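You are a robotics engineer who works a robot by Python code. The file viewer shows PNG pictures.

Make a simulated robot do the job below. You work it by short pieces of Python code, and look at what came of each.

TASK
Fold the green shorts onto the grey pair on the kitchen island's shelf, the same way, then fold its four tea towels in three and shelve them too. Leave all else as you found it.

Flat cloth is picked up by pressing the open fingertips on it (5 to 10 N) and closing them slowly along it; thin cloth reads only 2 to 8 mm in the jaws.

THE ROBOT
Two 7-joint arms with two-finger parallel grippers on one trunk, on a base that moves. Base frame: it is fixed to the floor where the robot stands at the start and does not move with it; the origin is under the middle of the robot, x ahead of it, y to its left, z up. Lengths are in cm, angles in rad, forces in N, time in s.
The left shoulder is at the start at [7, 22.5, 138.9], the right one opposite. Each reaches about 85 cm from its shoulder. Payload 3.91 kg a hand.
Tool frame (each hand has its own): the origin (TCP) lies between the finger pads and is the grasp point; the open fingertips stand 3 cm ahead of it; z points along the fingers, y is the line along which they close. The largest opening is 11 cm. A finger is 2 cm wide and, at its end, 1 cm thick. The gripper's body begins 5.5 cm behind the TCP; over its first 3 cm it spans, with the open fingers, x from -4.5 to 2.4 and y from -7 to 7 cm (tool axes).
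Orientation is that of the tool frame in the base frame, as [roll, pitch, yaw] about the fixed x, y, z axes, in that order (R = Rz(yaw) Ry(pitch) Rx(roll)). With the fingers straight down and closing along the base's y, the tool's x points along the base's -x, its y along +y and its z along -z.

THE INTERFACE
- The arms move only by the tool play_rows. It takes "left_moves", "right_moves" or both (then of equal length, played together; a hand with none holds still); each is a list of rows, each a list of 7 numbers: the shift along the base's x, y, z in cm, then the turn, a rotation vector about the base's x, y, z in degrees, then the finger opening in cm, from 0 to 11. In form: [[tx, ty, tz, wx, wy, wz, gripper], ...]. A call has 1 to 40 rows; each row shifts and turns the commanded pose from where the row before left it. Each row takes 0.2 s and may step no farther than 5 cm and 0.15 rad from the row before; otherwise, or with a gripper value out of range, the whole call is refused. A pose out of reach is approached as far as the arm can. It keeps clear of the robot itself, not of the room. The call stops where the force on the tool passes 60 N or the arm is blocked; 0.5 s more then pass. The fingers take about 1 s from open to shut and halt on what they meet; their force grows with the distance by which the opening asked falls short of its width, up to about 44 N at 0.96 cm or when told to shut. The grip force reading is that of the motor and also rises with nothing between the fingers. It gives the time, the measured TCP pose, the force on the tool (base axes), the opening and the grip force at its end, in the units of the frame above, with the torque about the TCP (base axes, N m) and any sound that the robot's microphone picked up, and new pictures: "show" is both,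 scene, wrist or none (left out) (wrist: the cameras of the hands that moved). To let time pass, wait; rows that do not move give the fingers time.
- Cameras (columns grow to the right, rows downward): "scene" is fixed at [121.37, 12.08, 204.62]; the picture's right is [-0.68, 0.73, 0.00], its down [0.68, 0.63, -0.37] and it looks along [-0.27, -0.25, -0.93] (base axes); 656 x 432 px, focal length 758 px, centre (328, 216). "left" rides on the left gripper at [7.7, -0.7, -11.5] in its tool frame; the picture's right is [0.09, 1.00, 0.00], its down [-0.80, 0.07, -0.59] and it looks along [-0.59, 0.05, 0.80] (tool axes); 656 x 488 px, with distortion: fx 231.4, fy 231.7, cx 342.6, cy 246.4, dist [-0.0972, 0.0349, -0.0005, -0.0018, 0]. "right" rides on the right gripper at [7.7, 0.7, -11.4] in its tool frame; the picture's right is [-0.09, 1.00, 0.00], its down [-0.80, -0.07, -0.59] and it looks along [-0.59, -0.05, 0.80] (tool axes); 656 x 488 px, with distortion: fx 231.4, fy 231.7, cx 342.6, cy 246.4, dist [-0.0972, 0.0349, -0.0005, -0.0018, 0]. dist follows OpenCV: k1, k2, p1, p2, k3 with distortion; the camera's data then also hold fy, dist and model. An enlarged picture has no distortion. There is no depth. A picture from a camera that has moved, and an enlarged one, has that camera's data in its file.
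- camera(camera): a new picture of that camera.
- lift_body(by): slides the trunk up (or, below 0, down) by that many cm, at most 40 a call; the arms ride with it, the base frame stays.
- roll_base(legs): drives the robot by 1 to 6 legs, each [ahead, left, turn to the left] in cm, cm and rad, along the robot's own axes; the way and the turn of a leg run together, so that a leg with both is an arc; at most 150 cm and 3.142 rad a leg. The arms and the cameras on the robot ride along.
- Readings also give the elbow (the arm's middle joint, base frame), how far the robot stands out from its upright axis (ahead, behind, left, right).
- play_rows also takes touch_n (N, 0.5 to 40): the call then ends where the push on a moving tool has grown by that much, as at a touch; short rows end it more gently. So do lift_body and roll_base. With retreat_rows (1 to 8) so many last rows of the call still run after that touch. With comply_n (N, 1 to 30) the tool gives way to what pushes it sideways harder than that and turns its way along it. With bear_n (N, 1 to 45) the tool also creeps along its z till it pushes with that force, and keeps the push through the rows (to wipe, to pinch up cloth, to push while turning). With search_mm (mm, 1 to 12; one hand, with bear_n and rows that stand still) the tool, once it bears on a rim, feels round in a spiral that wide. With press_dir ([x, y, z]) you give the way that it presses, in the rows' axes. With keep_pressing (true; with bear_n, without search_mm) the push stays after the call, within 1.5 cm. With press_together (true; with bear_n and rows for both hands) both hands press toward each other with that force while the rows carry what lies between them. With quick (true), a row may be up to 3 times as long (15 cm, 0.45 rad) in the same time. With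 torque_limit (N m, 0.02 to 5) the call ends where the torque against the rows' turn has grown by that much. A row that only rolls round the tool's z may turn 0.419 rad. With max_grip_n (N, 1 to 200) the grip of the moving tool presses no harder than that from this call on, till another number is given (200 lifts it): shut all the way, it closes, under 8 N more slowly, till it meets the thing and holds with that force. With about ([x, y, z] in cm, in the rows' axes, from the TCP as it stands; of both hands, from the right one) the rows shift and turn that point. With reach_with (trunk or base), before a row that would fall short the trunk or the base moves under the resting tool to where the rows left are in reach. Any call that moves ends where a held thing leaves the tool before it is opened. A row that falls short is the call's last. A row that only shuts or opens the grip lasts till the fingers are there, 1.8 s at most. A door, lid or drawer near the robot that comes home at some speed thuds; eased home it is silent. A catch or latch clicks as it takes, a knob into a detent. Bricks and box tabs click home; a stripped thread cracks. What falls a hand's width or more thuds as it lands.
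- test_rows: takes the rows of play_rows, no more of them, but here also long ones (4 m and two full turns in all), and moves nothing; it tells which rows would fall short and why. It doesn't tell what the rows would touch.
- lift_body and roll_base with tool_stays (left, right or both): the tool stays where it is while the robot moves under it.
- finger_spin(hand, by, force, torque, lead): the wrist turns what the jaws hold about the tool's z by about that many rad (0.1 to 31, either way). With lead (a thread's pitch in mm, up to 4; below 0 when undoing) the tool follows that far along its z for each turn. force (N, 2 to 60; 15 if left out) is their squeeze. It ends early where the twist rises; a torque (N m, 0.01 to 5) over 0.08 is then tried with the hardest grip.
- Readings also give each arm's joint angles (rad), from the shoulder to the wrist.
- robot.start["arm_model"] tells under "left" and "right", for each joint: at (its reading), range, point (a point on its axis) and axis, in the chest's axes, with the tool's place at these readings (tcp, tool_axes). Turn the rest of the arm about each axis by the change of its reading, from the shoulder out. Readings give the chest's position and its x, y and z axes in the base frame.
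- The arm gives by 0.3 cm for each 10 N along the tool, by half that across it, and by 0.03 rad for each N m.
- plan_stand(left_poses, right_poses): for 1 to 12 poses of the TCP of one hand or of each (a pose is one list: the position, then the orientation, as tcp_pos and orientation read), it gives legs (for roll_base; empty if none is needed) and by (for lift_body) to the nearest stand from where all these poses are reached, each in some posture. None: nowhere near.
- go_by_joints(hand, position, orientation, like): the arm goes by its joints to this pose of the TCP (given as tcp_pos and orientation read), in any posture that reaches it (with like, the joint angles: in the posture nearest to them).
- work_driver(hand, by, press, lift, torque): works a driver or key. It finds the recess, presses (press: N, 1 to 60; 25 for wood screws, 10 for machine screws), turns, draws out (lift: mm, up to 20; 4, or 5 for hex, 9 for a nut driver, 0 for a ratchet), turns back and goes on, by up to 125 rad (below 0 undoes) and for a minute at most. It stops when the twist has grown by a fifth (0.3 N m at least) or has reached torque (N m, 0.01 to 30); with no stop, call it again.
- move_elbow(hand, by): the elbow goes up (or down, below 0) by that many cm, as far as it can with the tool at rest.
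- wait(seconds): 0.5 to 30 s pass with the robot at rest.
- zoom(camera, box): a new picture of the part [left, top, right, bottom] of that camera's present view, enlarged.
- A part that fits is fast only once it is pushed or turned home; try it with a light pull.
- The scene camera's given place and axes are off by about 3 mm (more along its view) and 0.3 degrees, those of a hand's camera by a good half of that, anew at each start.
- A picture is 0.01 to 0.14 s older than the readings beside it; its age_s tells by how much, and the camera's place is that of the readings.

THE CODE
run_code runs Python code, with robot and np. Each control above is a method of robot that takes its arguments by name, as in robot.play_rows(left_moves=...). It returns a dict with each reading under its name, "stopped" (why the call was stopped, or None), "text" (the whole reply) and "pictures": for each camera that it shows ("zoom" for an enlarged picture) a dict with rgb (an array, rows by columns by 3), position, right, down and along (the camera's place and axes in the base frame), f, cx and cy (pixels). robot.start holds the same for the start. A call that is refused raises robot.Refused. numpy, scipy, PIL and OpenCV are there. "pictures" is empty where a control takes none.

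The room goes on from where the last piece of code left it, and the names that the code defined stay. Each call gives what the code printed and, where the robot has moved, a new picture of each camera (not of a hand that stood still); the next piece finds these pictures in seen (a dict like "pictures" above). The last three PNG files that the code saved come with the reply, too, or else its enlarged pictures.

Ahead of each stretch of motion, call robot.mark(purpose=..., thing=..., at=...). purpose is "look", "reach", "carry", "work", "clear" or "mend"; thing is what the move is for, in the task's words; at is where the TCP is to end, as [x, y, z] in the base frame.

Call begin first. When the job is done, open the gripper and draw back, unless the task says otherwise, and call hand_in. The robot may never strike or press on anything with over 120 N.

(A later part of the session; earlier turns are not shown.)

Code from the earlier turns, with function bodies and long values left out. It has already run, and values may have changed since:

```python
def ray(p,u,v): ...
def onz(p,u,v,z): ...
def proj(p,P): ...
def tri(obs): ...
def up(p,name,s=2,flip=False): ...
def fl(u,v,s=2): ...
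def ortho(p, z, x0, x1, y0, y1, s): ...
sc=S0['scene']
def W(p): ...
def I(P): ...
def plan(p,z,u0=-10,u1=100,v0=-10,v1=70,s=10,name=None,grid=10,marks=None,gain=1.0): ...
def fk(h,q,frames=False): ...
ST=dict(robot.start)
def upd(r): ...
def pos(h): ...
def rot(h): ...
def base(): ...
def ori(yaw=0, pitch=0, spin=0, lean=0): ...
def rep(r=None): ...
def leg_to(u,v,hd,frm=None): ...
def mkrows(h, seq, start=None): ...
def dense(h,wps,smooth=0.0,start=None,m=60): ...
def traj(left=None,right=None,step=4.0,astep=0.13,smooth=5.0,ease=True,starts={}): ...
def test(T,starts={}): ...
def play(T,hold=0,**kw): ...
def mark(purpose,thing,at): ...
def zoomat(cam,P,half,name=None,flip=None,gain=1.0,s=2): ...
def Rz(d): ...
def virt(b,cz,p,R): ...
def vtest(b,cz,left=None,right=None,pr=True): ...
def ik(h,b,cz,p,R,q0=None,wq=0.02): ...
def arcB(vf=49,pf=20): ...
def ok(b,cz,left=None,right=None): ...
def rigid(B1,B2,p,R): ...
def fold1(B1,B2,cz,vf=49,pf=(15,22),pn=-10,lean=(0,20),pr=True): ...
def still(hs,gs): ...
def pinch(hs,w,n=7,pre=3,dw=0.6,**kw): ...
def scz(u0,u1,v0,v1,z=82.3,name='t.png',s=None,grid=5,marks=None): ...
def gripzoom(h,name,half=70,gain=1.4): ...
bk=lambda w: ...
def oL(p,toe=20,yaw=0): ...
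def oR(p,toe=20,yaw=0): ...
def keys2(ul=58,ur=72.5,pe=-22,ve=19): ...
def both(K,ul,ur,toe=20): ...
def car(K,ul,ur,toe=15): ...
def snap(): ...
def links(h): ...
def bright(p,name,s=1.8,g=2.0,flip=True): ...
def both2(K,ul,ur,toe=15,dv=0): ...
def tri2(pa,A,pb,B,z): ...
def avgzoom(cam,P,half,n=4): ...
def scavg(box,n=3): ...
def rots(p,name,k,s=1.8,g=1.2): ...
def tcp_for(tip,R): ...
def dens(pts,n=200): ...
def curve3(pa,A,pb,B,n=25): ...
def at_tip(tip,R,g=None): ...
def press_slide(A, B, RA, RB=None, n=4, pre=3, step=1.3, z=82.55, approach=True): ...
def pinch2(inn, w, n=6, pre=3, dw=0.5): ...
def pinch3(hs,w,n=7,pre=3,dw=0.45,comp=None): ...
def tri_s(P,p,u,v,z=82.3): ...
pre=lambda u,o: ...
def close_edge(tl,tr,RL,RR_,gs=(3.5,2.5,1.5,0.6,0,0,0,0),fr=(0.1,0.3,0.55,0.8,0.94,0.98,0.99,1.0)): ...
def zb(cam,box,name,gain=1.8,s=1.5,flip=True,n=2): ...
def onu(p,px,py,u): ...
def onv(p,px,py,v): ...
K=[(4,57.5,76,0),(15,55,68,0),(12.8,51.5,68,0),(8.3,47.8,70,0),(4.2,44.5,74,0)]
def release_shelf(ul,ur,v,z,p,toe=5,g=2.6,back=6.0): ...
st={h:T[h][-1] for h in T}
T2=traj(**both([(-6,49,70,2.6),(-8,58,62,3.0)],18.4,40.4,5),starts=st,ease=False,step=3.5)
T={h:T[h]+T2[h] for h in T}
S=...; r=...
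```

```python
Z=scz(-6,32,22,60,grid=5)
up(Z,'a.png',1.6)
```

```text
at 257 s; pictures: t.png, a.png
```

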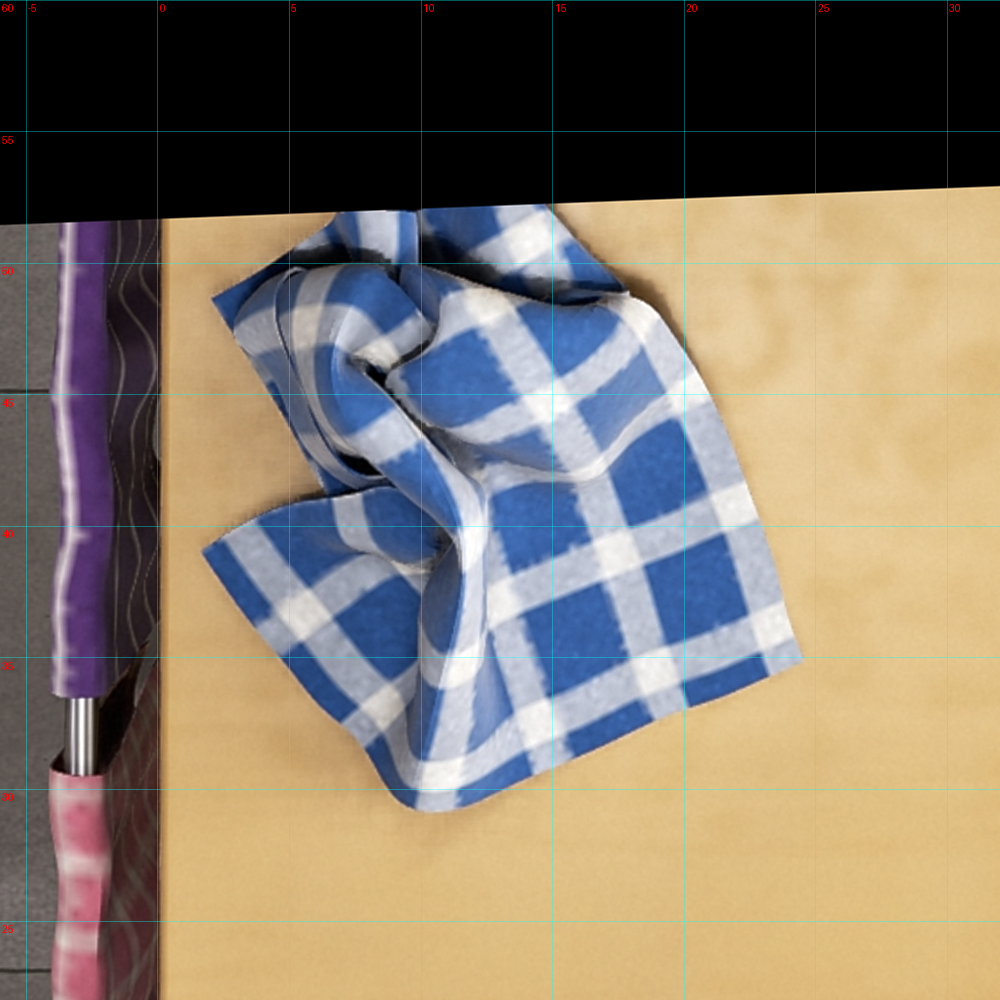

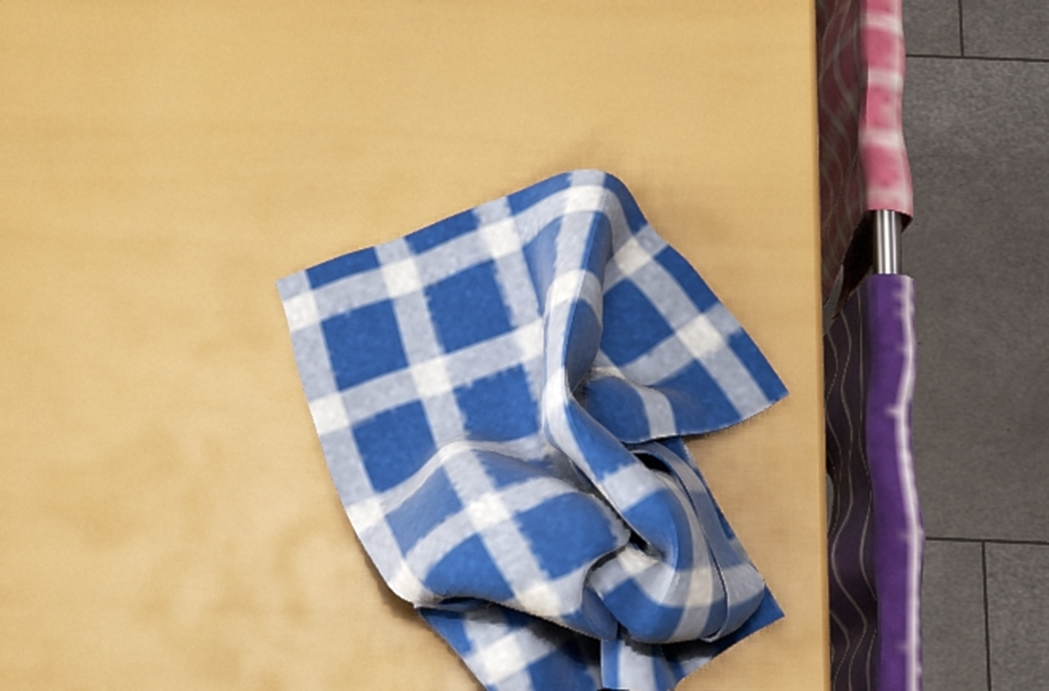

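```python
zr=zb('right',[205,215,305,290],'a.png',1.8,n=3)
for px in [(277,237),(227,252),(283,262)]: print(onu(S['right'],*px,-2.3))
print(proj(sc,W([[75,0,82],[78,0,82],[75,26,82],[78,26,82],[76,-3,82]])))
print({h:[(j['range']) for j in robot.start['arm_model'][h]['joints']] if 'joints' in robot.start['arm_model'][h] else robot.start['arm_model'][h].keys() for h in('left','right')})
PL=np.array([3.8,38.3,82.5]);PR=np.array([22.3,35.3,82.5])
for b,cz in [((20,-25,0),129),((16,-26.5,-8),129),((20,-25,0),138)]:
    RL=oL(0,15,-50);RR_=oR(0,15,20)
    vtest(b,cz,left=[([4,25,98+cz-129],oL(25,15,-25)),(tcp_for(PL+[0,0,6],RL),RL),(tcp_for(PL,RL),RL)],right=[([27,23,98+cz-129],oR(25,15,10)),(tcp_for(PR+[0,0,6],RR_),RR_),(tcp_for(PR,RR_),RR_)])
```

```text
[-2.3  53.41 56.57]
[-2.3  56.01 74.72]
[-2.3  39.46 58.63]
[[ 43.13 123.52]
 [ 26.84 122.96]
 [ 15.94 258.28]
 [ -1.56 257.63]
 [ 40.64 108.98]]
{'left': dict_keys(['at', 'range', 'point', 'axis', 'slides', 'tcp', 'tool_axes']), 'right': dict_keys(['at', 'range', 'point', 'axis', 'slides', 'tcp', 'tool_axes'])}
(20, -25, 0) 129 left hand would fall short: row 2, 3 (row 2: joint 3 at its end (1 is at the shoulder); short by 0.7 cm and 0.017 rad; another posture of the arm reaches the last pose; with reach_with the robot looks for a place from which the rows are in reach)
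right hand would fall short: row 1, 2, 3 (row 1: the arm would meet the robot's body; short by 2.5 cm and 0.192 rad; another posture of the arm reaches the last pose; with reach_with the robot looks for a place from which the rows are in reach)
(16, -26.5, -8) 129 left hand would fall short: row 3 (row 3: joint 3 at its end (1 is at the shoulder); short by 3.1 cm and 0.0 rad; another posture of the arm reaches the last pose; with reach_with the robot looks for a place from which the rows are in reach)
right hand would fall short: row 1, 3 (row 1: the arm would meet the robot's body; short by 4.1 cm and 0.227 rad; another posture of the arm reaches the last pose; with reach_with the robot looks for a place from which the rows are in reach)
(20, -25, 0) 138 left hand would fall short: row 2, 3 (row 2: joint 3 at its end (1 is at the shoulder); short by 2.4 cm and 0.07 rad; the last pose is in reach with the trunk moved by -10.0 cm; with reach_with the robot looks for a place from which the rows are in reach)
right hand would fall short: row 1, 2, 3 (row 1: the arm would meet the robot's body; short by 2.5 cm and 0.192 rad; the last pose is in reach with the trunk moved by -15.0 cm; with reach_with the robot looks for a place from which the rows are in reach)
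at 257 s; pictures: scene, a.png
```

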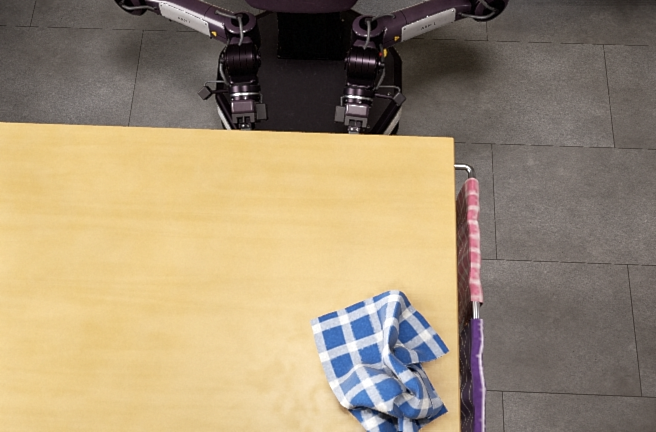

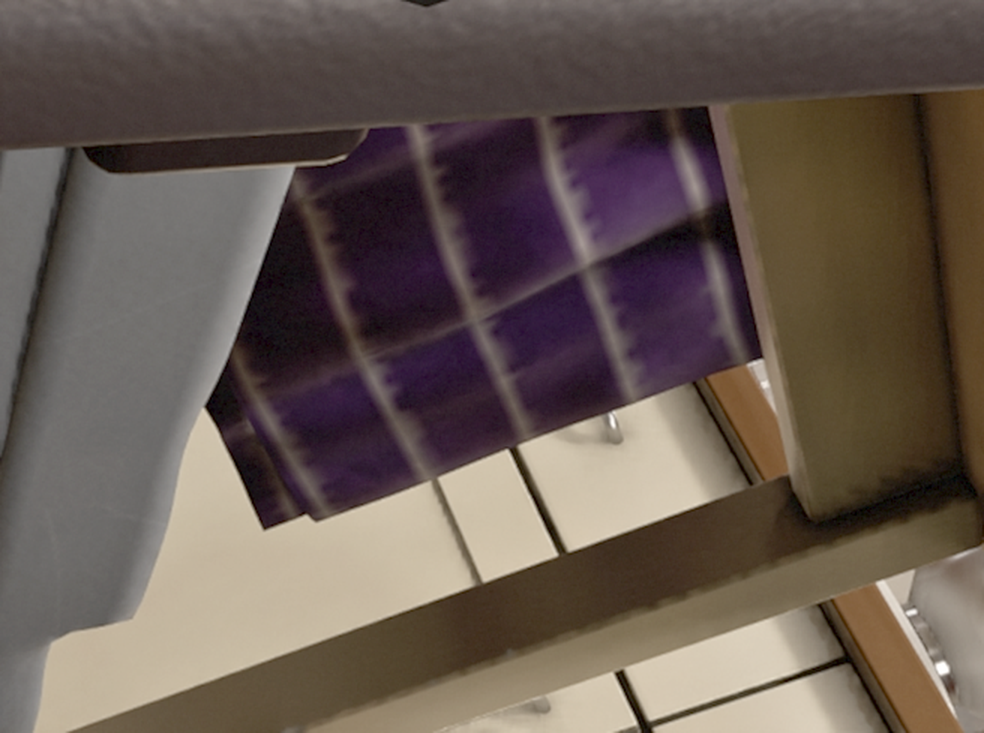

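```python
print(robot.start['arm_model']['left']['range'],robot.start['arm_model']['right']['range'])
for b,cz,yl,toe in [((20,-24,0),125,-50,15),((20,-24,0),125,-40,15),((14,-26.5,0),125,-50,15),((24,-21,5),125,-50,15),((20,-24,0),125,-50,5),((20,-24,0),125,-50,25)]:
    RL=oL(0,toe,yl);RR_=oR(0,15,20)
    print('---',yl,toe)
    vtest(b,cz,left=[([4,25,95],oL(35,15,-25)),(tcp_for(PL+[0,0,6],RL),RL),(tcp_for(PL,RL),RL)],right=[([29,23,95],oR(35,15,10)),(tcp_for(PR+[0,0,6],RR_),RR_),(tcp_for(PR,RR_),RR_)])
```

```text
[[-1.15192, 2.96706], [-0.40143, 2.56563], [-2.56563, 2.56563], [0.03491, 2.51327], [-1.46608, 1.46608], [-2.00713, 2.00713], [-3.00197, 3.00197]] [[-1.15192, 2.96706], [-0.40143, 2.56563], [-2.56563, 2.56563], [0.03491, 2.51327], [-1.46608, 1.46608], [-2.00713, 2.00713], [-3.00197, 3.00197]]
--- -50 15
(20, -24, 0) 125 left hand would fall short: row 3 (row 3: joint 3 at its end (1 is at the shoulder); short by 2.1 cm and 0.0 rad; another posture of the arm reaches the last pose; with reach_with the robot looks for a place from which the rows are in reach)
--- -40 15
(20, -24, 0) 125 every row is in reach
--- -50 15
(14, -26.5, 0) 125 left hand would fall short: row 2, 3 (row 2: joint 5 at its end (1 is at the shoulder); short by 2.6 cm and 0.14 rad; another posture of the arm reaches the last pose; with reach_with the robot looks for a place from which the rows are in reach)
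--- -50 15
(24, -21, 5) 125 every row is in reach
--- -50 5
(20, -24, 0) 125 every row is in reach
--- -50 25
(20, -24, 0) 125 left hand would fall short: row 2, 3 (row 2: joint 3 at its end (1 is at the shoulder); short by 1.3 cm and 0.07 rad; the last pose is in reach with the trunk moved by -5.0 cm; with reach_with the robot looks for a place from which the rows are in reach)
at 257 s; pictures: scene
```

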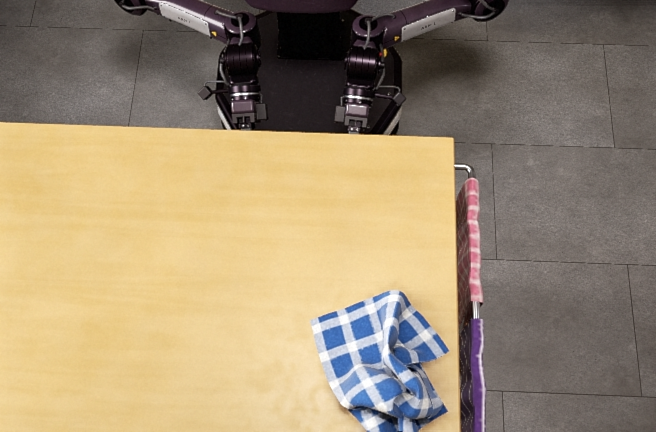

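```python
mark('reach','blue tea towel',tcp_for(PL,oL(0,12,-48)))
r=upd(robot.lift_body(by=37));rep(r)
cz=ST['chest position'][2]
for b,yl,toe in [((26,-21,0),-48,12),((26,-21,5),-48,12),((25,-21.5,3),-48,12),((28,-19,0),-48,12)]:
    RL=oL(0,toe,yl);RR_=oR(0,15,20)
    print('---',yl,toe)
    vtest(b,cz,left=[([6,27,95],oL(35,12,-25)),(tcp_for(PL+[0,0,6],RL),RL),(tcp_for(PL,RL),RL)],right=[([30,25,95],oR(35,12,10)),(tcp_for(PR+[0,0,6],RR_),RR_),(tcp_for(PR,RR_),RR_)])
S=snap()
```

```text
stopped: None
left [18.36 -7.96 94.89] z [ 0.09  0.88 -0.47] y [-0.01  0.47  0.88] F [-1.95 -4.13 -1.3 ] w 3.01 g 0.1 elb [-10.02 -44.37 102.  ] q [-0.227, 0.684, -0.991, 2.36, 1.023, -0.656, -1.513]
right [40.37 -7.98 94.97] z [-0.09  0.88 -0.47] y [-0.   -0.47 -0.88] F [-2.38  0.45 -2.3 ] w 2.98 g 0.2 elb [ 68.37 -44.52 100.7 ] q [-0.222, 0.607, -1.011, 2.344, 1.059, -0.653, -1.593]
base [ 30.13 -46.9    0.01] chest z 125.92 t 262.0
--- -48 12
(26, -21, 0) 125.92 right hand would fall short: row 2, 3 (row 2: the arm would meet the robot's body; short by 11.8 cm and 0.576 rad; another posture of the arm reaches the last pose; with reach_with the robot looks for a place from which the rows are in reach)
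--- -48 12
(26, -21, 5) 125.92 right hand would fall short: row 2, 3 (row 2: the arm would meet the robot's body; short by 11.8 cm and 0.576 rad; another posture of the arm reaches the last pose; with reach_with the robot looks for a place from which the rows are in reach)
--- -48 12
(25, -21.5, 3) 125.92 right hand would fall short: row 2, 3 (row 2: the arm would meet the robot's body; short by 12.7 cm and 0.611 rad; another posture of the arm reaches the last pose; with reach_with the robot looks for a place from which the rows are in reach)
--- -48 12
(28, -19, 0) 125.92 right hand would fall short: row 2, 3 (row 2: the arm would meet the robot's body; short by 9.6 cm and 0.471 rad; another posture of the arm reaches the last pose; with reach_with the robot looks for a place from which the rows are in reach)
at 262 s; pictures: scene, right, left
```

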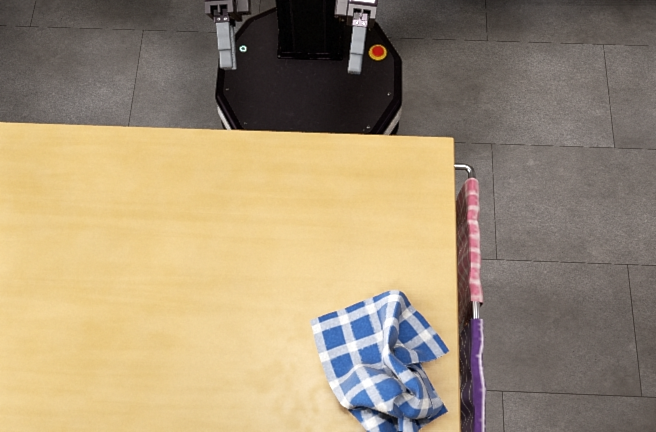

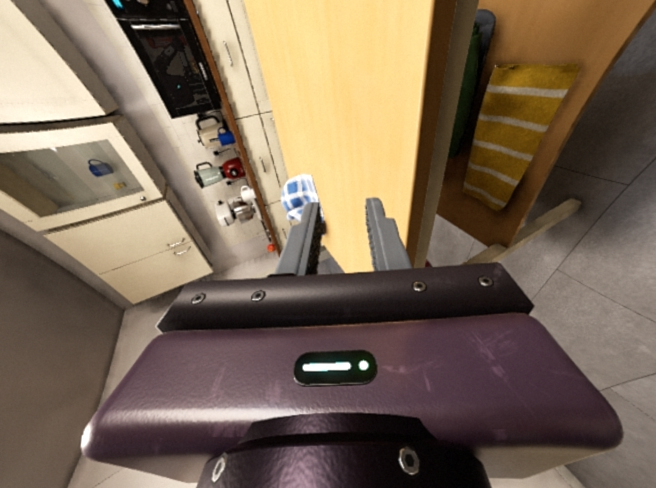

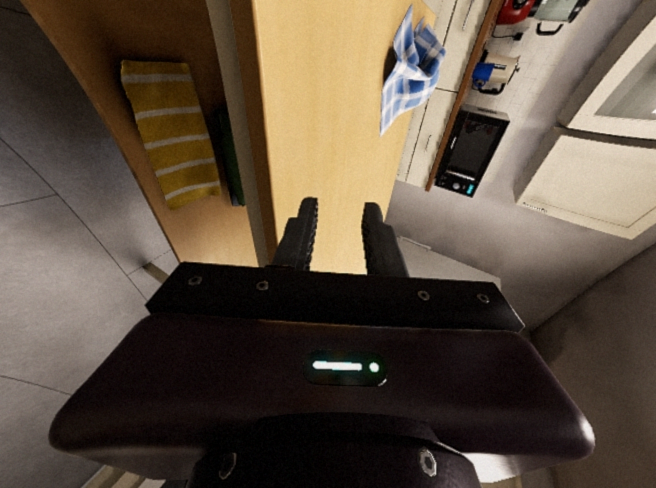

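```python
RL=oL(0,12,-48);RR_=oR(0,15,20)
b=(25,-21.5,3)
Lw=[([6,27,95],oL(35,12,-25)),(tcp_for(PL+[0,0,6],RL),RL),(tcp_for(PL,RL),RL)]
for nm,Rw in dict(a=[([30,25,95],oR(35,15,10)),(tcp_for(PR+[0,0,6],RR_),RR_),(tcp_for(PR,RR_),RR_)],
                  b=[([33,30,95],oR(30,15,5)),(tcp_for(PR+[0,0,6],RR_),RR_),(tcp_for(PR,RR_),RR_)],
                  c=[([33,25,95],oR(15,20,10)),(tcp_for(PR+[0,0,6],RR_),RR_),(tcp_for(PR,RR_),RR_)]).items():
    print(nm);vtest(b,cz,left=Lw,right=Rw);vtest(b,cz,right=Rw)
    vtest(b,cz,left=[([-10,20,95],oL(35,12,0))]*3,right=Rw)
```

```text
a
(25, -21.5, 3) 125.92 every row is in reach
(25, -21.5, 3) 125.92 every row is in reach
(25, -21.5, 3) 125.92 every row is in reach
b
(25, -21.5, 3) 125.92 every row is in reach
(25, -21.5, 3) 125.92 every row is in reach
(25, -21.5, 3) 125.92 every row is in reach
c
(25, -21.5, 3) 125.92 every row is in reach
(25, -21.5, 3) 125.92 every row is in reach
(25, -21.5, 3) 125.92 every row is in reach
at 262 s; pictures: scene
```

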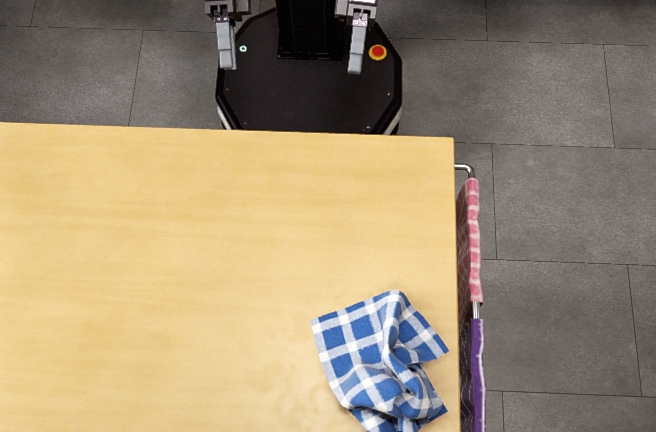

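```python
r=upd(robot.roll_base(legs=[leg_to(25,-21.5,3)]));print(r['stopped'],base())
T=traj(left=[([6.5,29,95],oL(30,12,-25),3.4),at_tip(PL+[0,0,5.5],RL,3.4),at_tip(PL+[0,0,2.5],RL,3.4)],
       right=[([31,28,95],oR(22,17,8),3.4),at_tip(PR+[0,0,5.5],RR_,3.4),at_tip(PR+[0,0,2.5],RR_,3.4)],smooth=4)
r=test(T)
if 'every' in r['text']:
    r=play(T);rep(r);print(links('left').round(1),links('right').round(1))
    S=snap();zb('left',[262,130,422,250],'a.png',1.3);zb('right',[262,130,422,250],'b.png',1.3)
```

```text
None [ 24.88 -21.27   3.22]
TEST every row is in reach
stopped: None
left [ 3.35 39.22 87.77] z [ 0.14 -0.16 -0.98] y [ 0.74  0.67 -0.  ] F [ 0.91  0.14 -0.3 ] w 3.31 g 0.2 elb [  0.55  14.19 120.7 ] q [1.426, 0.054, -2.033, 0.314, -1.393, 0.571, -0.595]
right [23.08 35.52 87.89] z [-0.24 -0.09 -0.97] y [ 0.34 -0.94  0.  ] F [-0.35 -0.1  -1.3 ] w 3.28 g 0.0 elb [ 48.41  16.19 118.5 ] q [1.318, 0.166, -1.524, 0.909, -1.307, 0.033, 0.421]
base [ 24.88 -21.27   3.22] chest z 125.88 t 271.6
[[  1.9 -15.1 125.9]
 [  0.4  14.4 120.6]
 [  3.6  41.9 113.4]
 [  0.6  41.8 106.6]
 [  3.4  38.9  88. ]] [[ 46.8 -12.7 125.9]
 [ 48.2  16.4 118.4]
 [ 29.3  37.3 113.8]
 [ 27.6  36.8 106.4]
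 [ 23.1  35.3  88.1]]
at 272 s; pictures: scene, right, left, a.png, b.png
```

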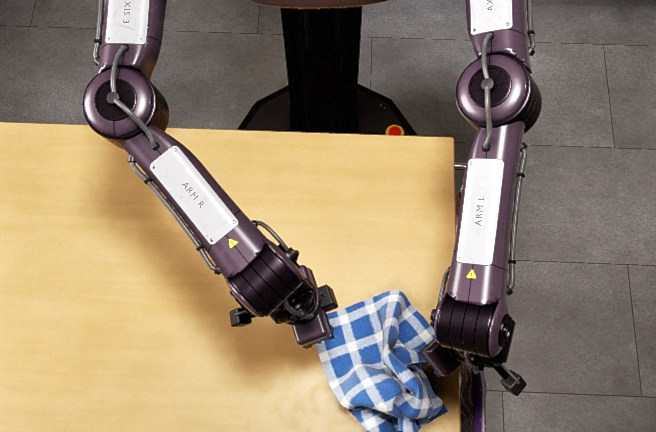

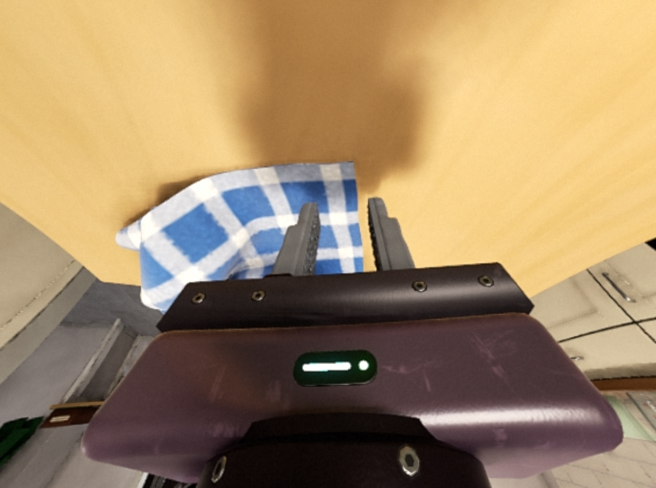

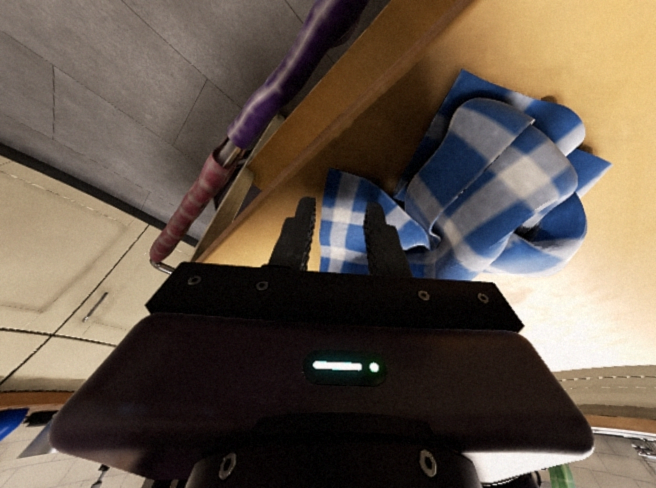

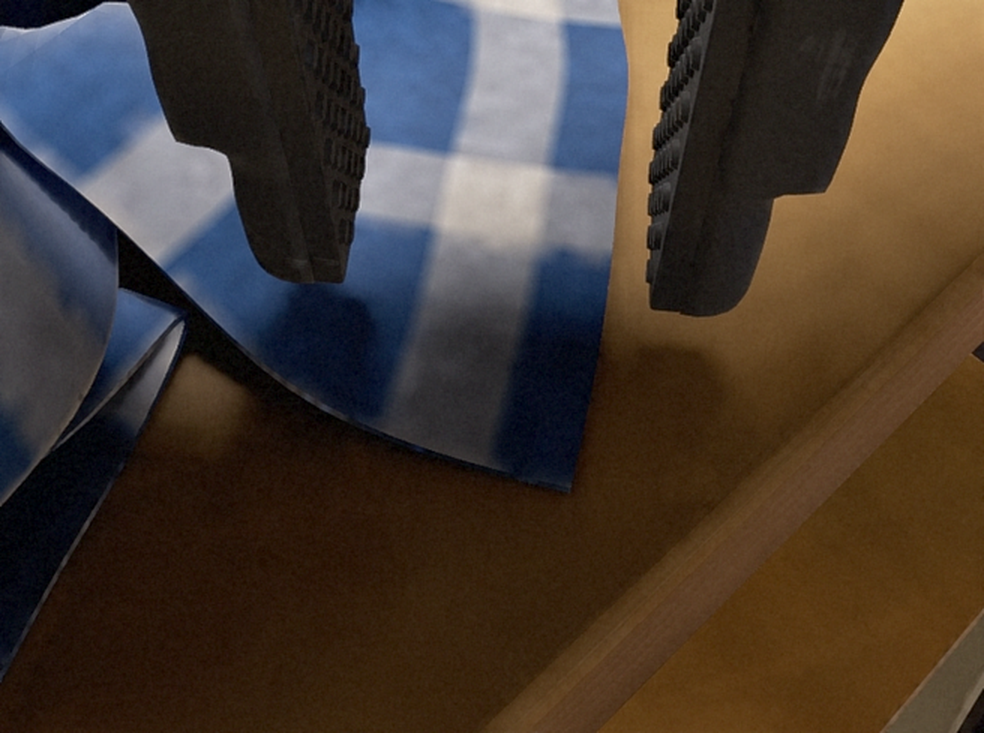

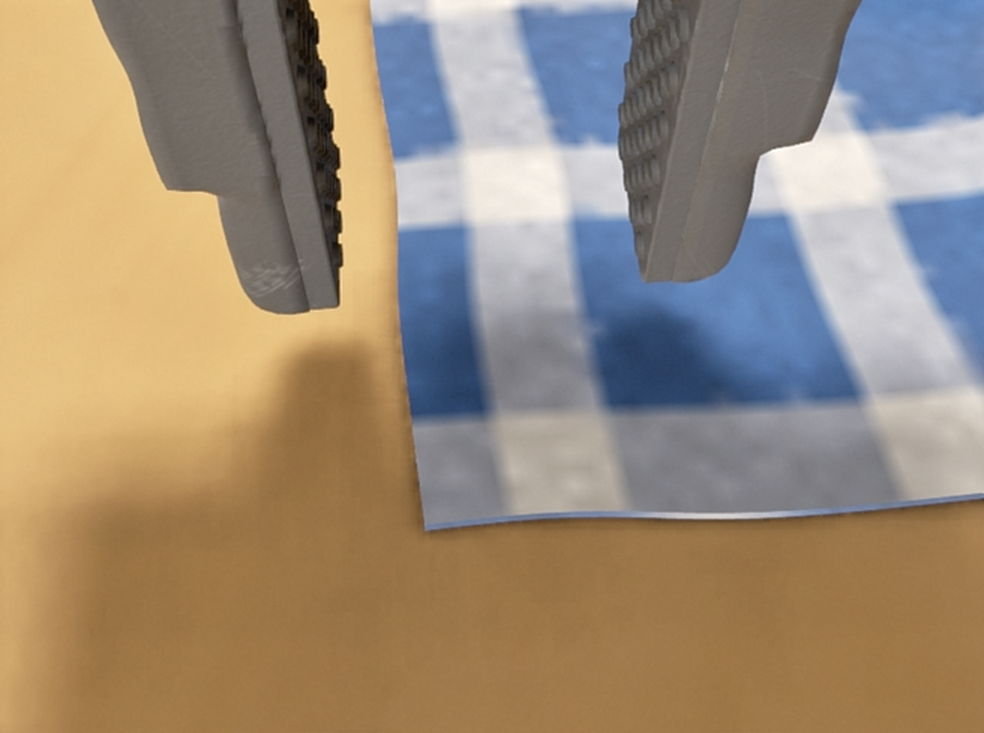

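```python
def foot(P,R,w):
    y=R[:,1].copy();y[2]=0;y/=np.linalg.norm(y);x=np.array([y[1],-y[0],0])
    return [np.array(P)+s*(w/2+a)*y+b*x for s in(-1,1) for a in(0,1) for b in(-1,1)]
def showfoot(h,P,R,w,name,half=7,z=82.2,gain=1.3,pic=None):
    p=pic or zoomat(h,[P[0],P[1],z],110)
    plan(p,z,P[0]-half,P[0]+half,P[1]-half,P[1]+half,50,name=name,grid=1,marks=foot(P,R,w)+[P],gain=gain)
showfoot('left',PL,RL,3.4,'a.png');showfoot('right',PR,RR_,3.4,'b.png')
```

```text
at 272 s; pictures: a.png, b.png
```

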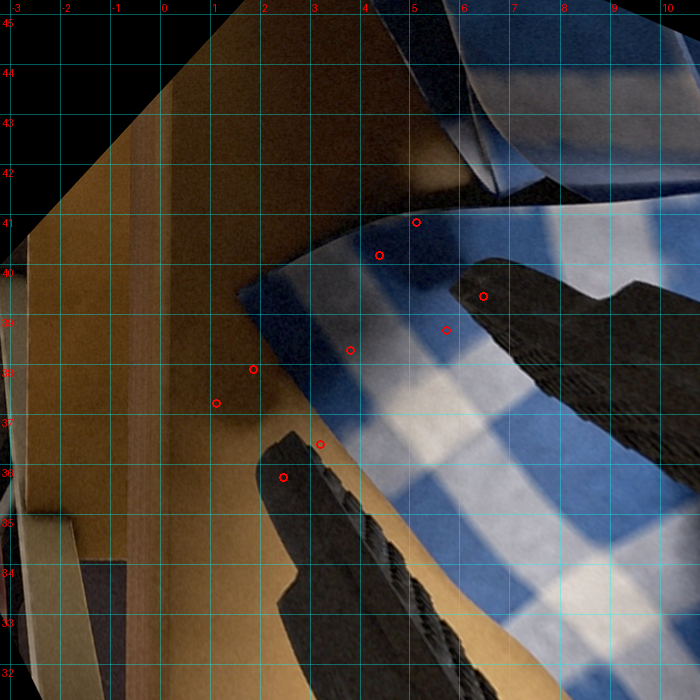

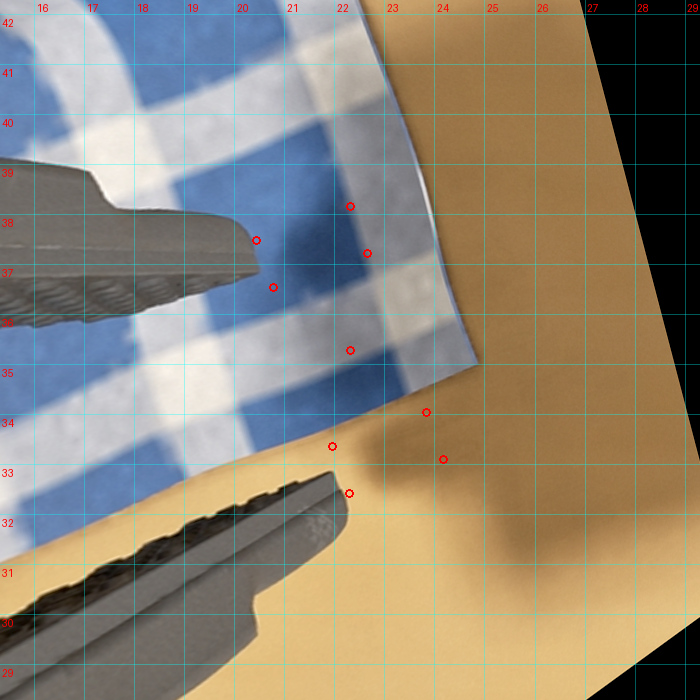

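```python
PL=np.array([4.2,37.9,82.55]);PR=np.array([22.4,35.35,82.55])
RL=oL(-0.4,12,-49);RR_=oR(-0.4,15,20)
T=traj(left=[at_tip(PL,RL,3.4)],right=[at_tip(PR,RR_,3.4)],step=1.5)
r=test(T)
if 'every' in r['text']:
    play(T);r=pinch3(['left','right'],3.4);rep(r)
    zb('left',[272,140,412,245],'a.png',1.5);zb('right',[272,140,412,245],'b.png',1.3)
```

```text
TEST every row is in reach
stopped: None
left [ 3.88 38.26 85.38] z [ 0.13 -0.16 -0.98] y [ 0.75  0.66 -0.  ] F [ 0.61 -0.52  8.  ] w 0.12 g 1.2 elb [ -0.71  13.95 119.8 ] q [1.393, 0.101, -1.963, 0.407, -1.346, 0.471, -0.555]
right [23.13 35.56 85.32] z [-0.25 -0.09 -0.96] y [ 0.34 -0.94  0.  ] F [-0.42 -0.03  6.5 ] w 0.76 g 44.4 elb [ 47.57  16.12 118.  ] q [1.307, 0.14, -1.613, 0.853, -1.229, 0.099, 0.408]
base [ 24.88 -21.27   3.22] chest z 125.87 t 281.5
at 282 s; pictures: scene, right, left, a.png, b.png
```

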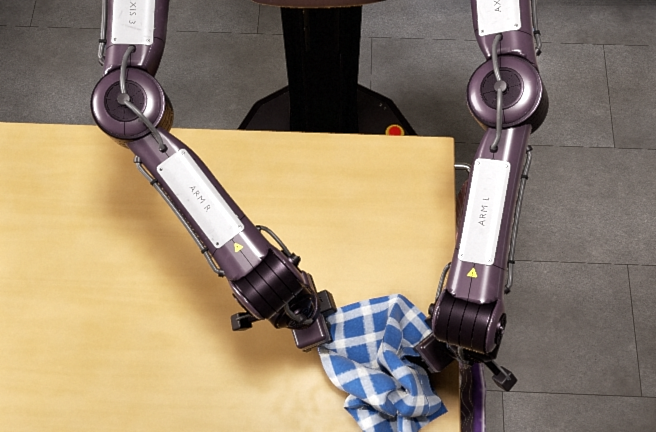

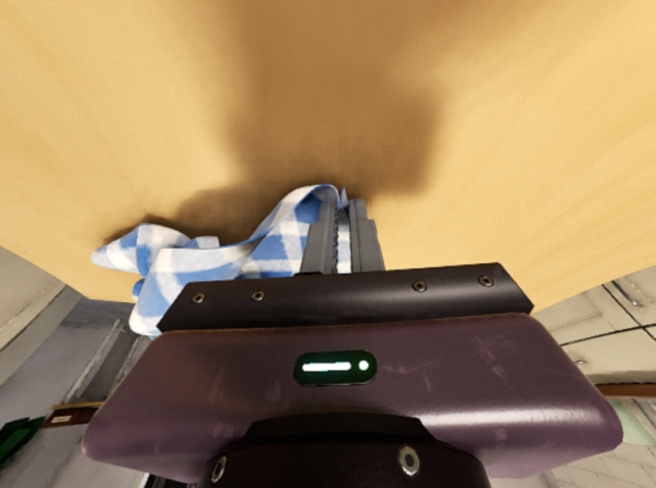

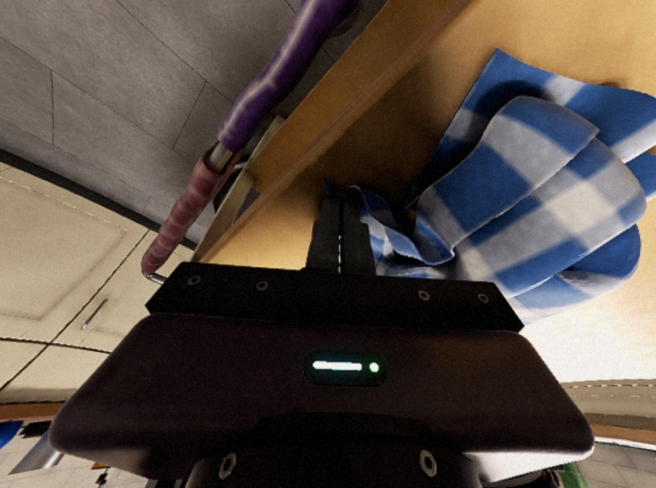

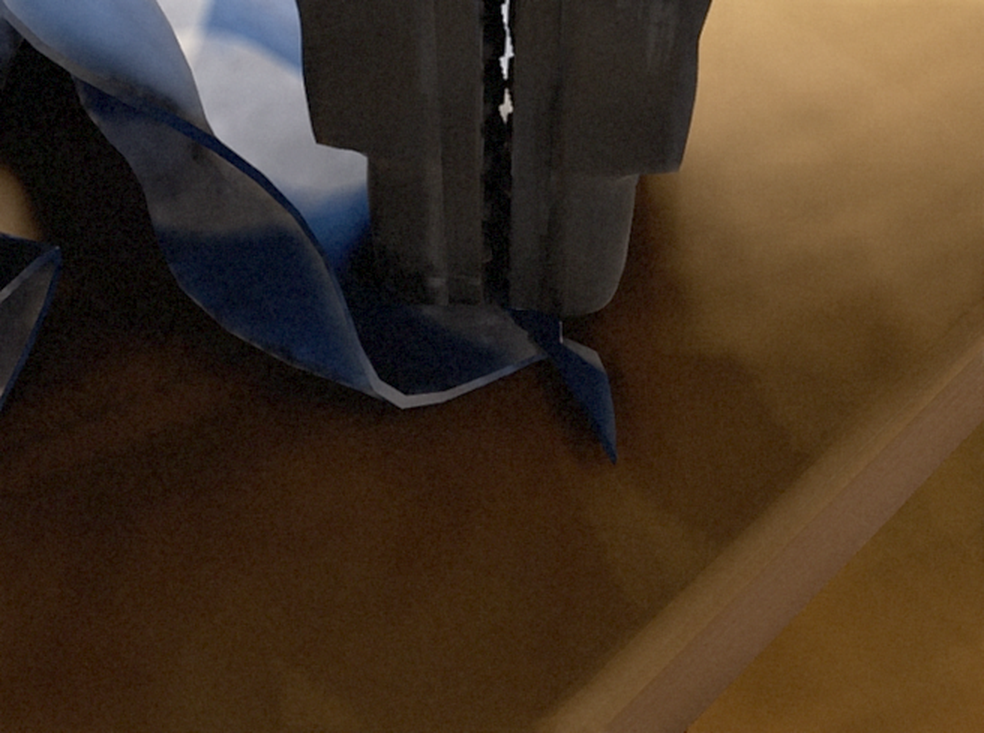

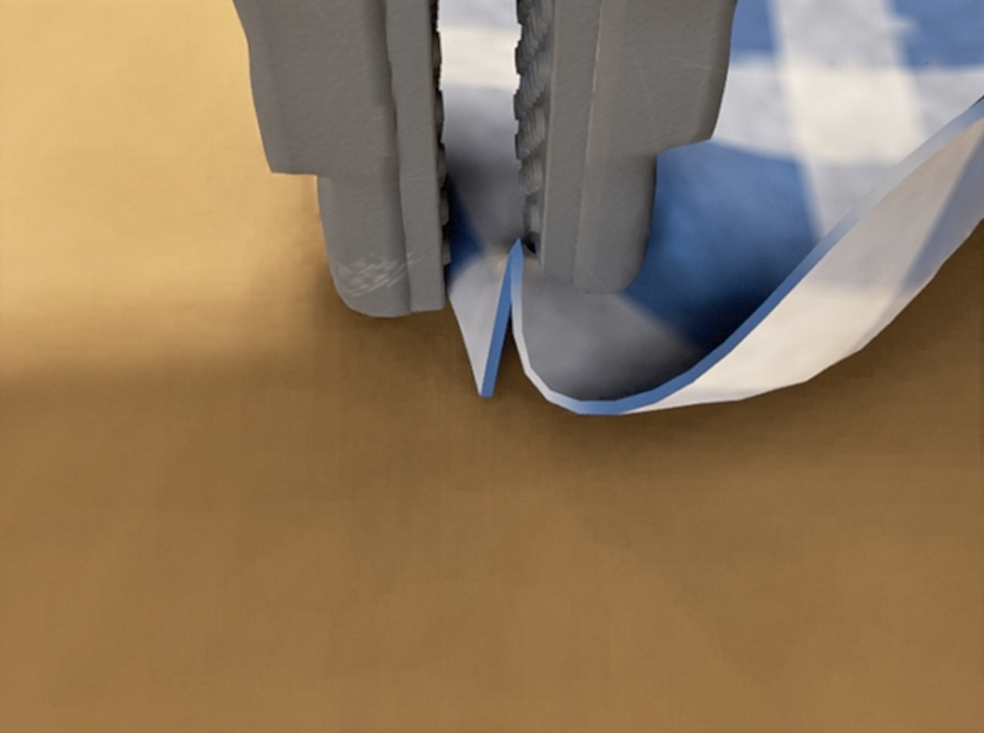

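```python
mark('work','blue tea towel',[14,30,131])
T=traj(left=[(pos('left')+[0,-0.3,2.8],None,0)],right=[(pos('right')+[0,-0.3,2.8],None,0)],step=1.5)
r=play(T);rep(r)
zb('left',[272,130,412,235],'a.png',1.6);zb('right',[272,130,412,235],'b.png',1.3)
```

```text
STOP stopped in row 2 (left hand): the held thing left the tool; the commanded pose is now the measured one
stopped: stopped in row 2 (left hand): the held thing left the tool; the commanded pose is now the measured one
left [ 3.85 37.78 87.93] z [ 0.13 -0.16 -0.98] y [ 0.75  0.66 -0.  ] F [ 0.4  -0.61  0.8 ] w 0.1 g 0.1 elb [ -4.45  13.73 122.7 ] q [1.489, 0.225, -1.983, 0.679, -1.316, 0.464, -0.419]
right [23.18 35.25 87.77] z [-0.25 -0.09 -0.96] y [ 0.34 -0.94  0.01] F [-0.48 -0.25 -0.9 ] w 0.74 g 44.0 elb [ 48.76  16.29 119.1 ] q [1.34, 0.178, -1.583, 0.939, -1.276, 0.087, 0.454]
base [ 24.88 -21.27   3.22] chest z 125.91 t 282.5
at 283 s; pictures: scene, right, left, a.png, b.png
```

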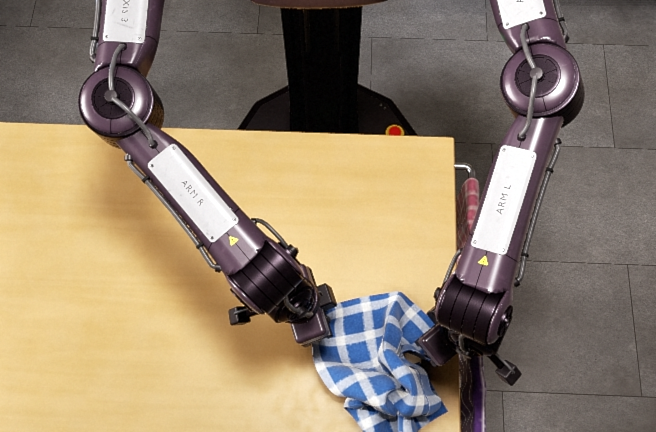

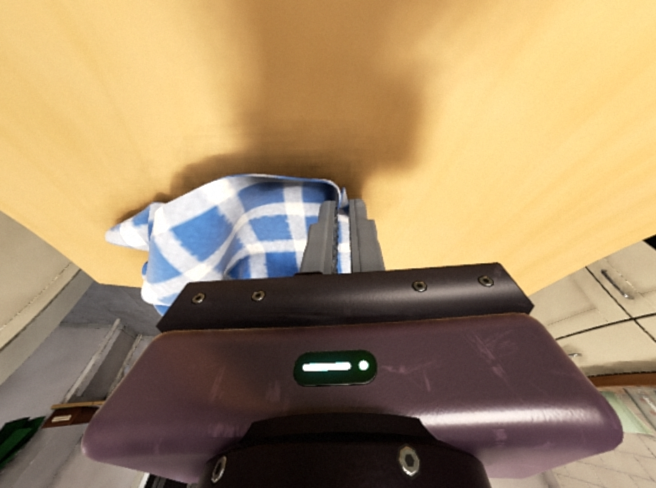

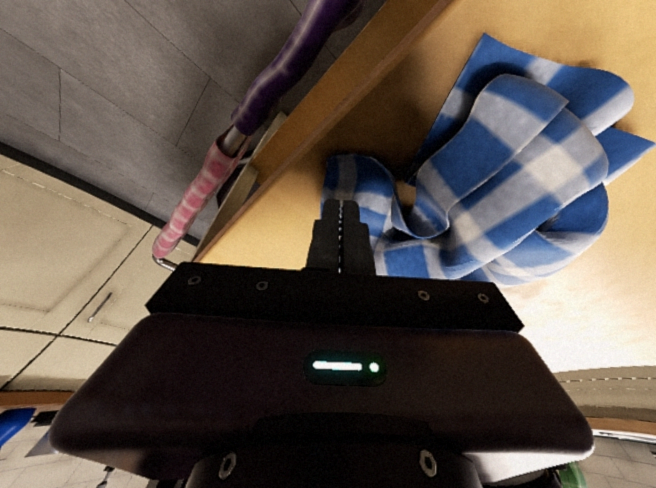

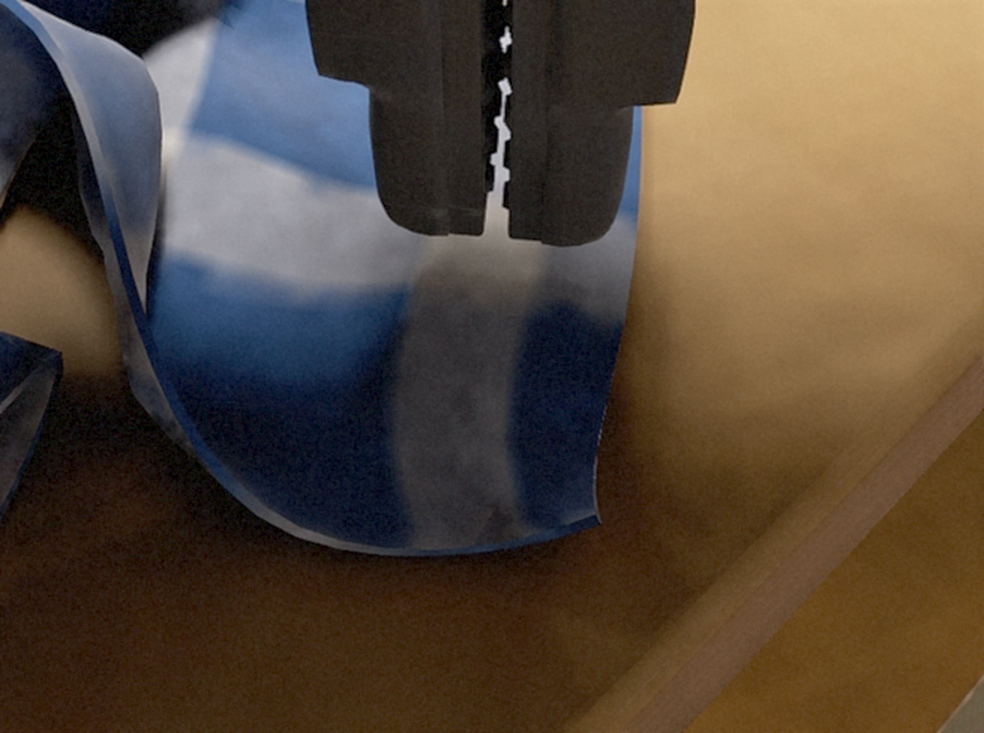

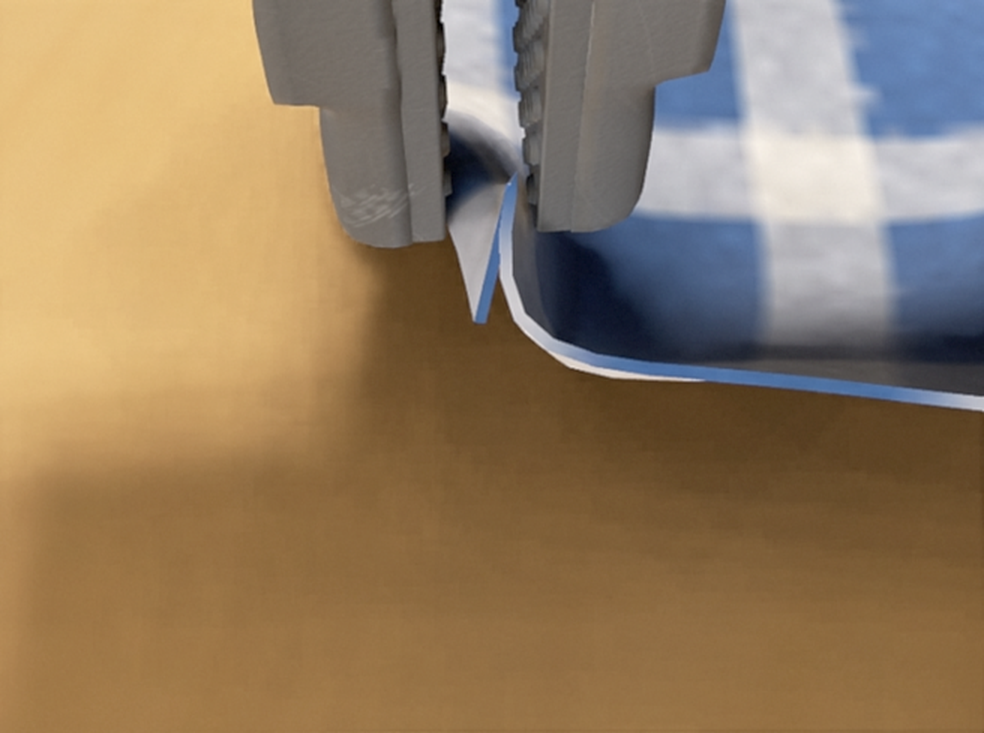

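```python
showfoot('left',PL,RL,3.4,'a.png',gain=1.8)
scz(-4,28,26,50,grid=2,name='b.png')
```

```text
at 283 s; pictures: a.png, b.png
```

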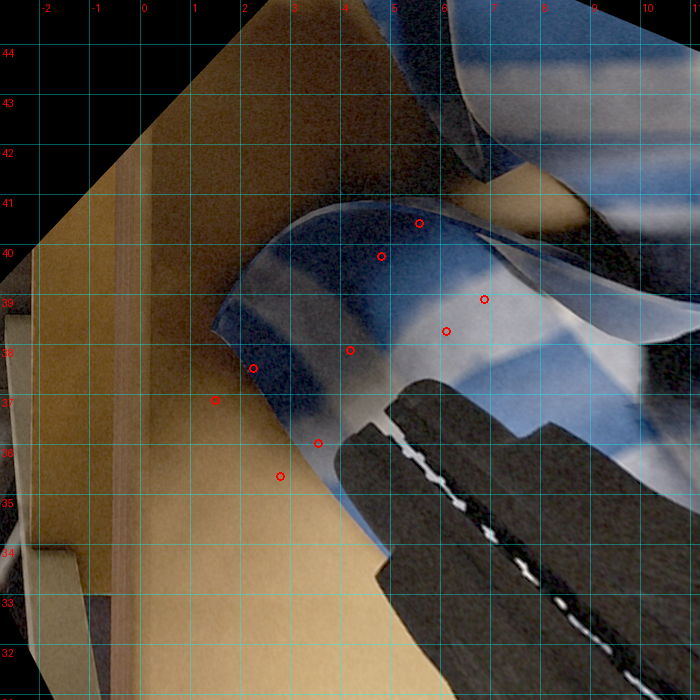

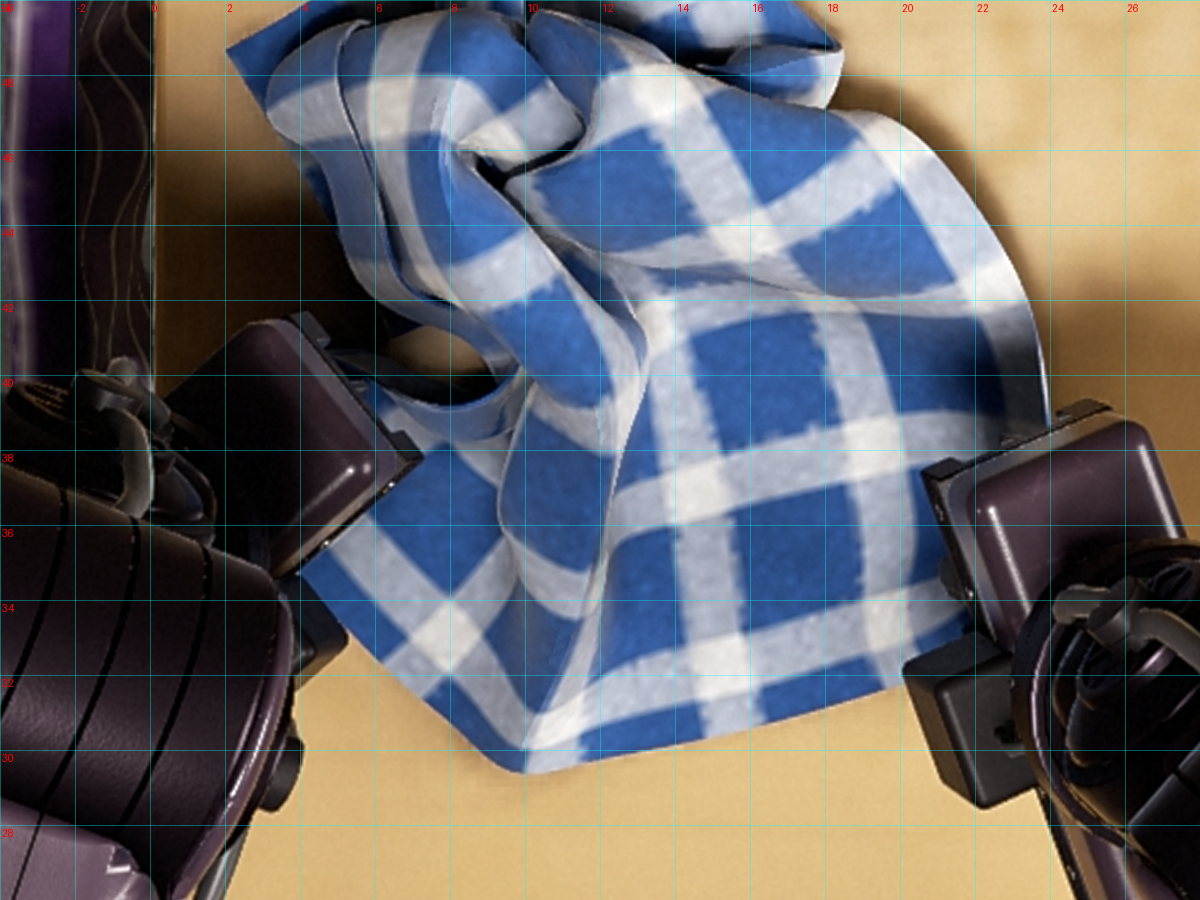

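```python
mark('mend','blue tea towel',[4.3,38.1,85.3])
PL=np.array([4.55,37.75,82.6]);RL=oL(0,8,-52)
T=traj(left=[at_tip(PL+[0,0,1.6],RL,2.8),at_tip(PL,RL,2.8)],step=0.9,smooth=1)
T['left']=[(p,R,2.8) for p,R,g in T['left']]
r=test(T)
if 'every' in r['text']:
    play(T);r=pinch3(['left'],2.8,dw=0.4);rep(r)
    zb('left',[272,140,412,245],'a.png',1.8)
```

```text
TEST every row is in reach
stopped: None
left [ 4.32 37.85 85.3 ] z [ 0.08 -0.1  -0.99] y [0.79 0.61 0.  ] F [ 0.02 -0.28  6.6 ] w 0.18 g 37.2 elb [ -4.66  13.64 121.71] q [1.454, 0.232, -1.979, 0.733, -1.234, 0.36, -0.41]
right [23.18 35.19 87.79] z [-0.25 -0.09 -0.96] y [ 0.34 -0.94  0.01] F [ 0.08 -0.99  0.  ] w 0.74 g 44.5 elb [ 48.68  16.35 119.1 ] q [1.34, 0.176, -1.583, 0.937, -1.276, 0.087, 0.454]
base [ 24.88 -21.27   3.22] chest z 125.92 t 288.6
at 289 s; pictures: scene, left, a.png
```

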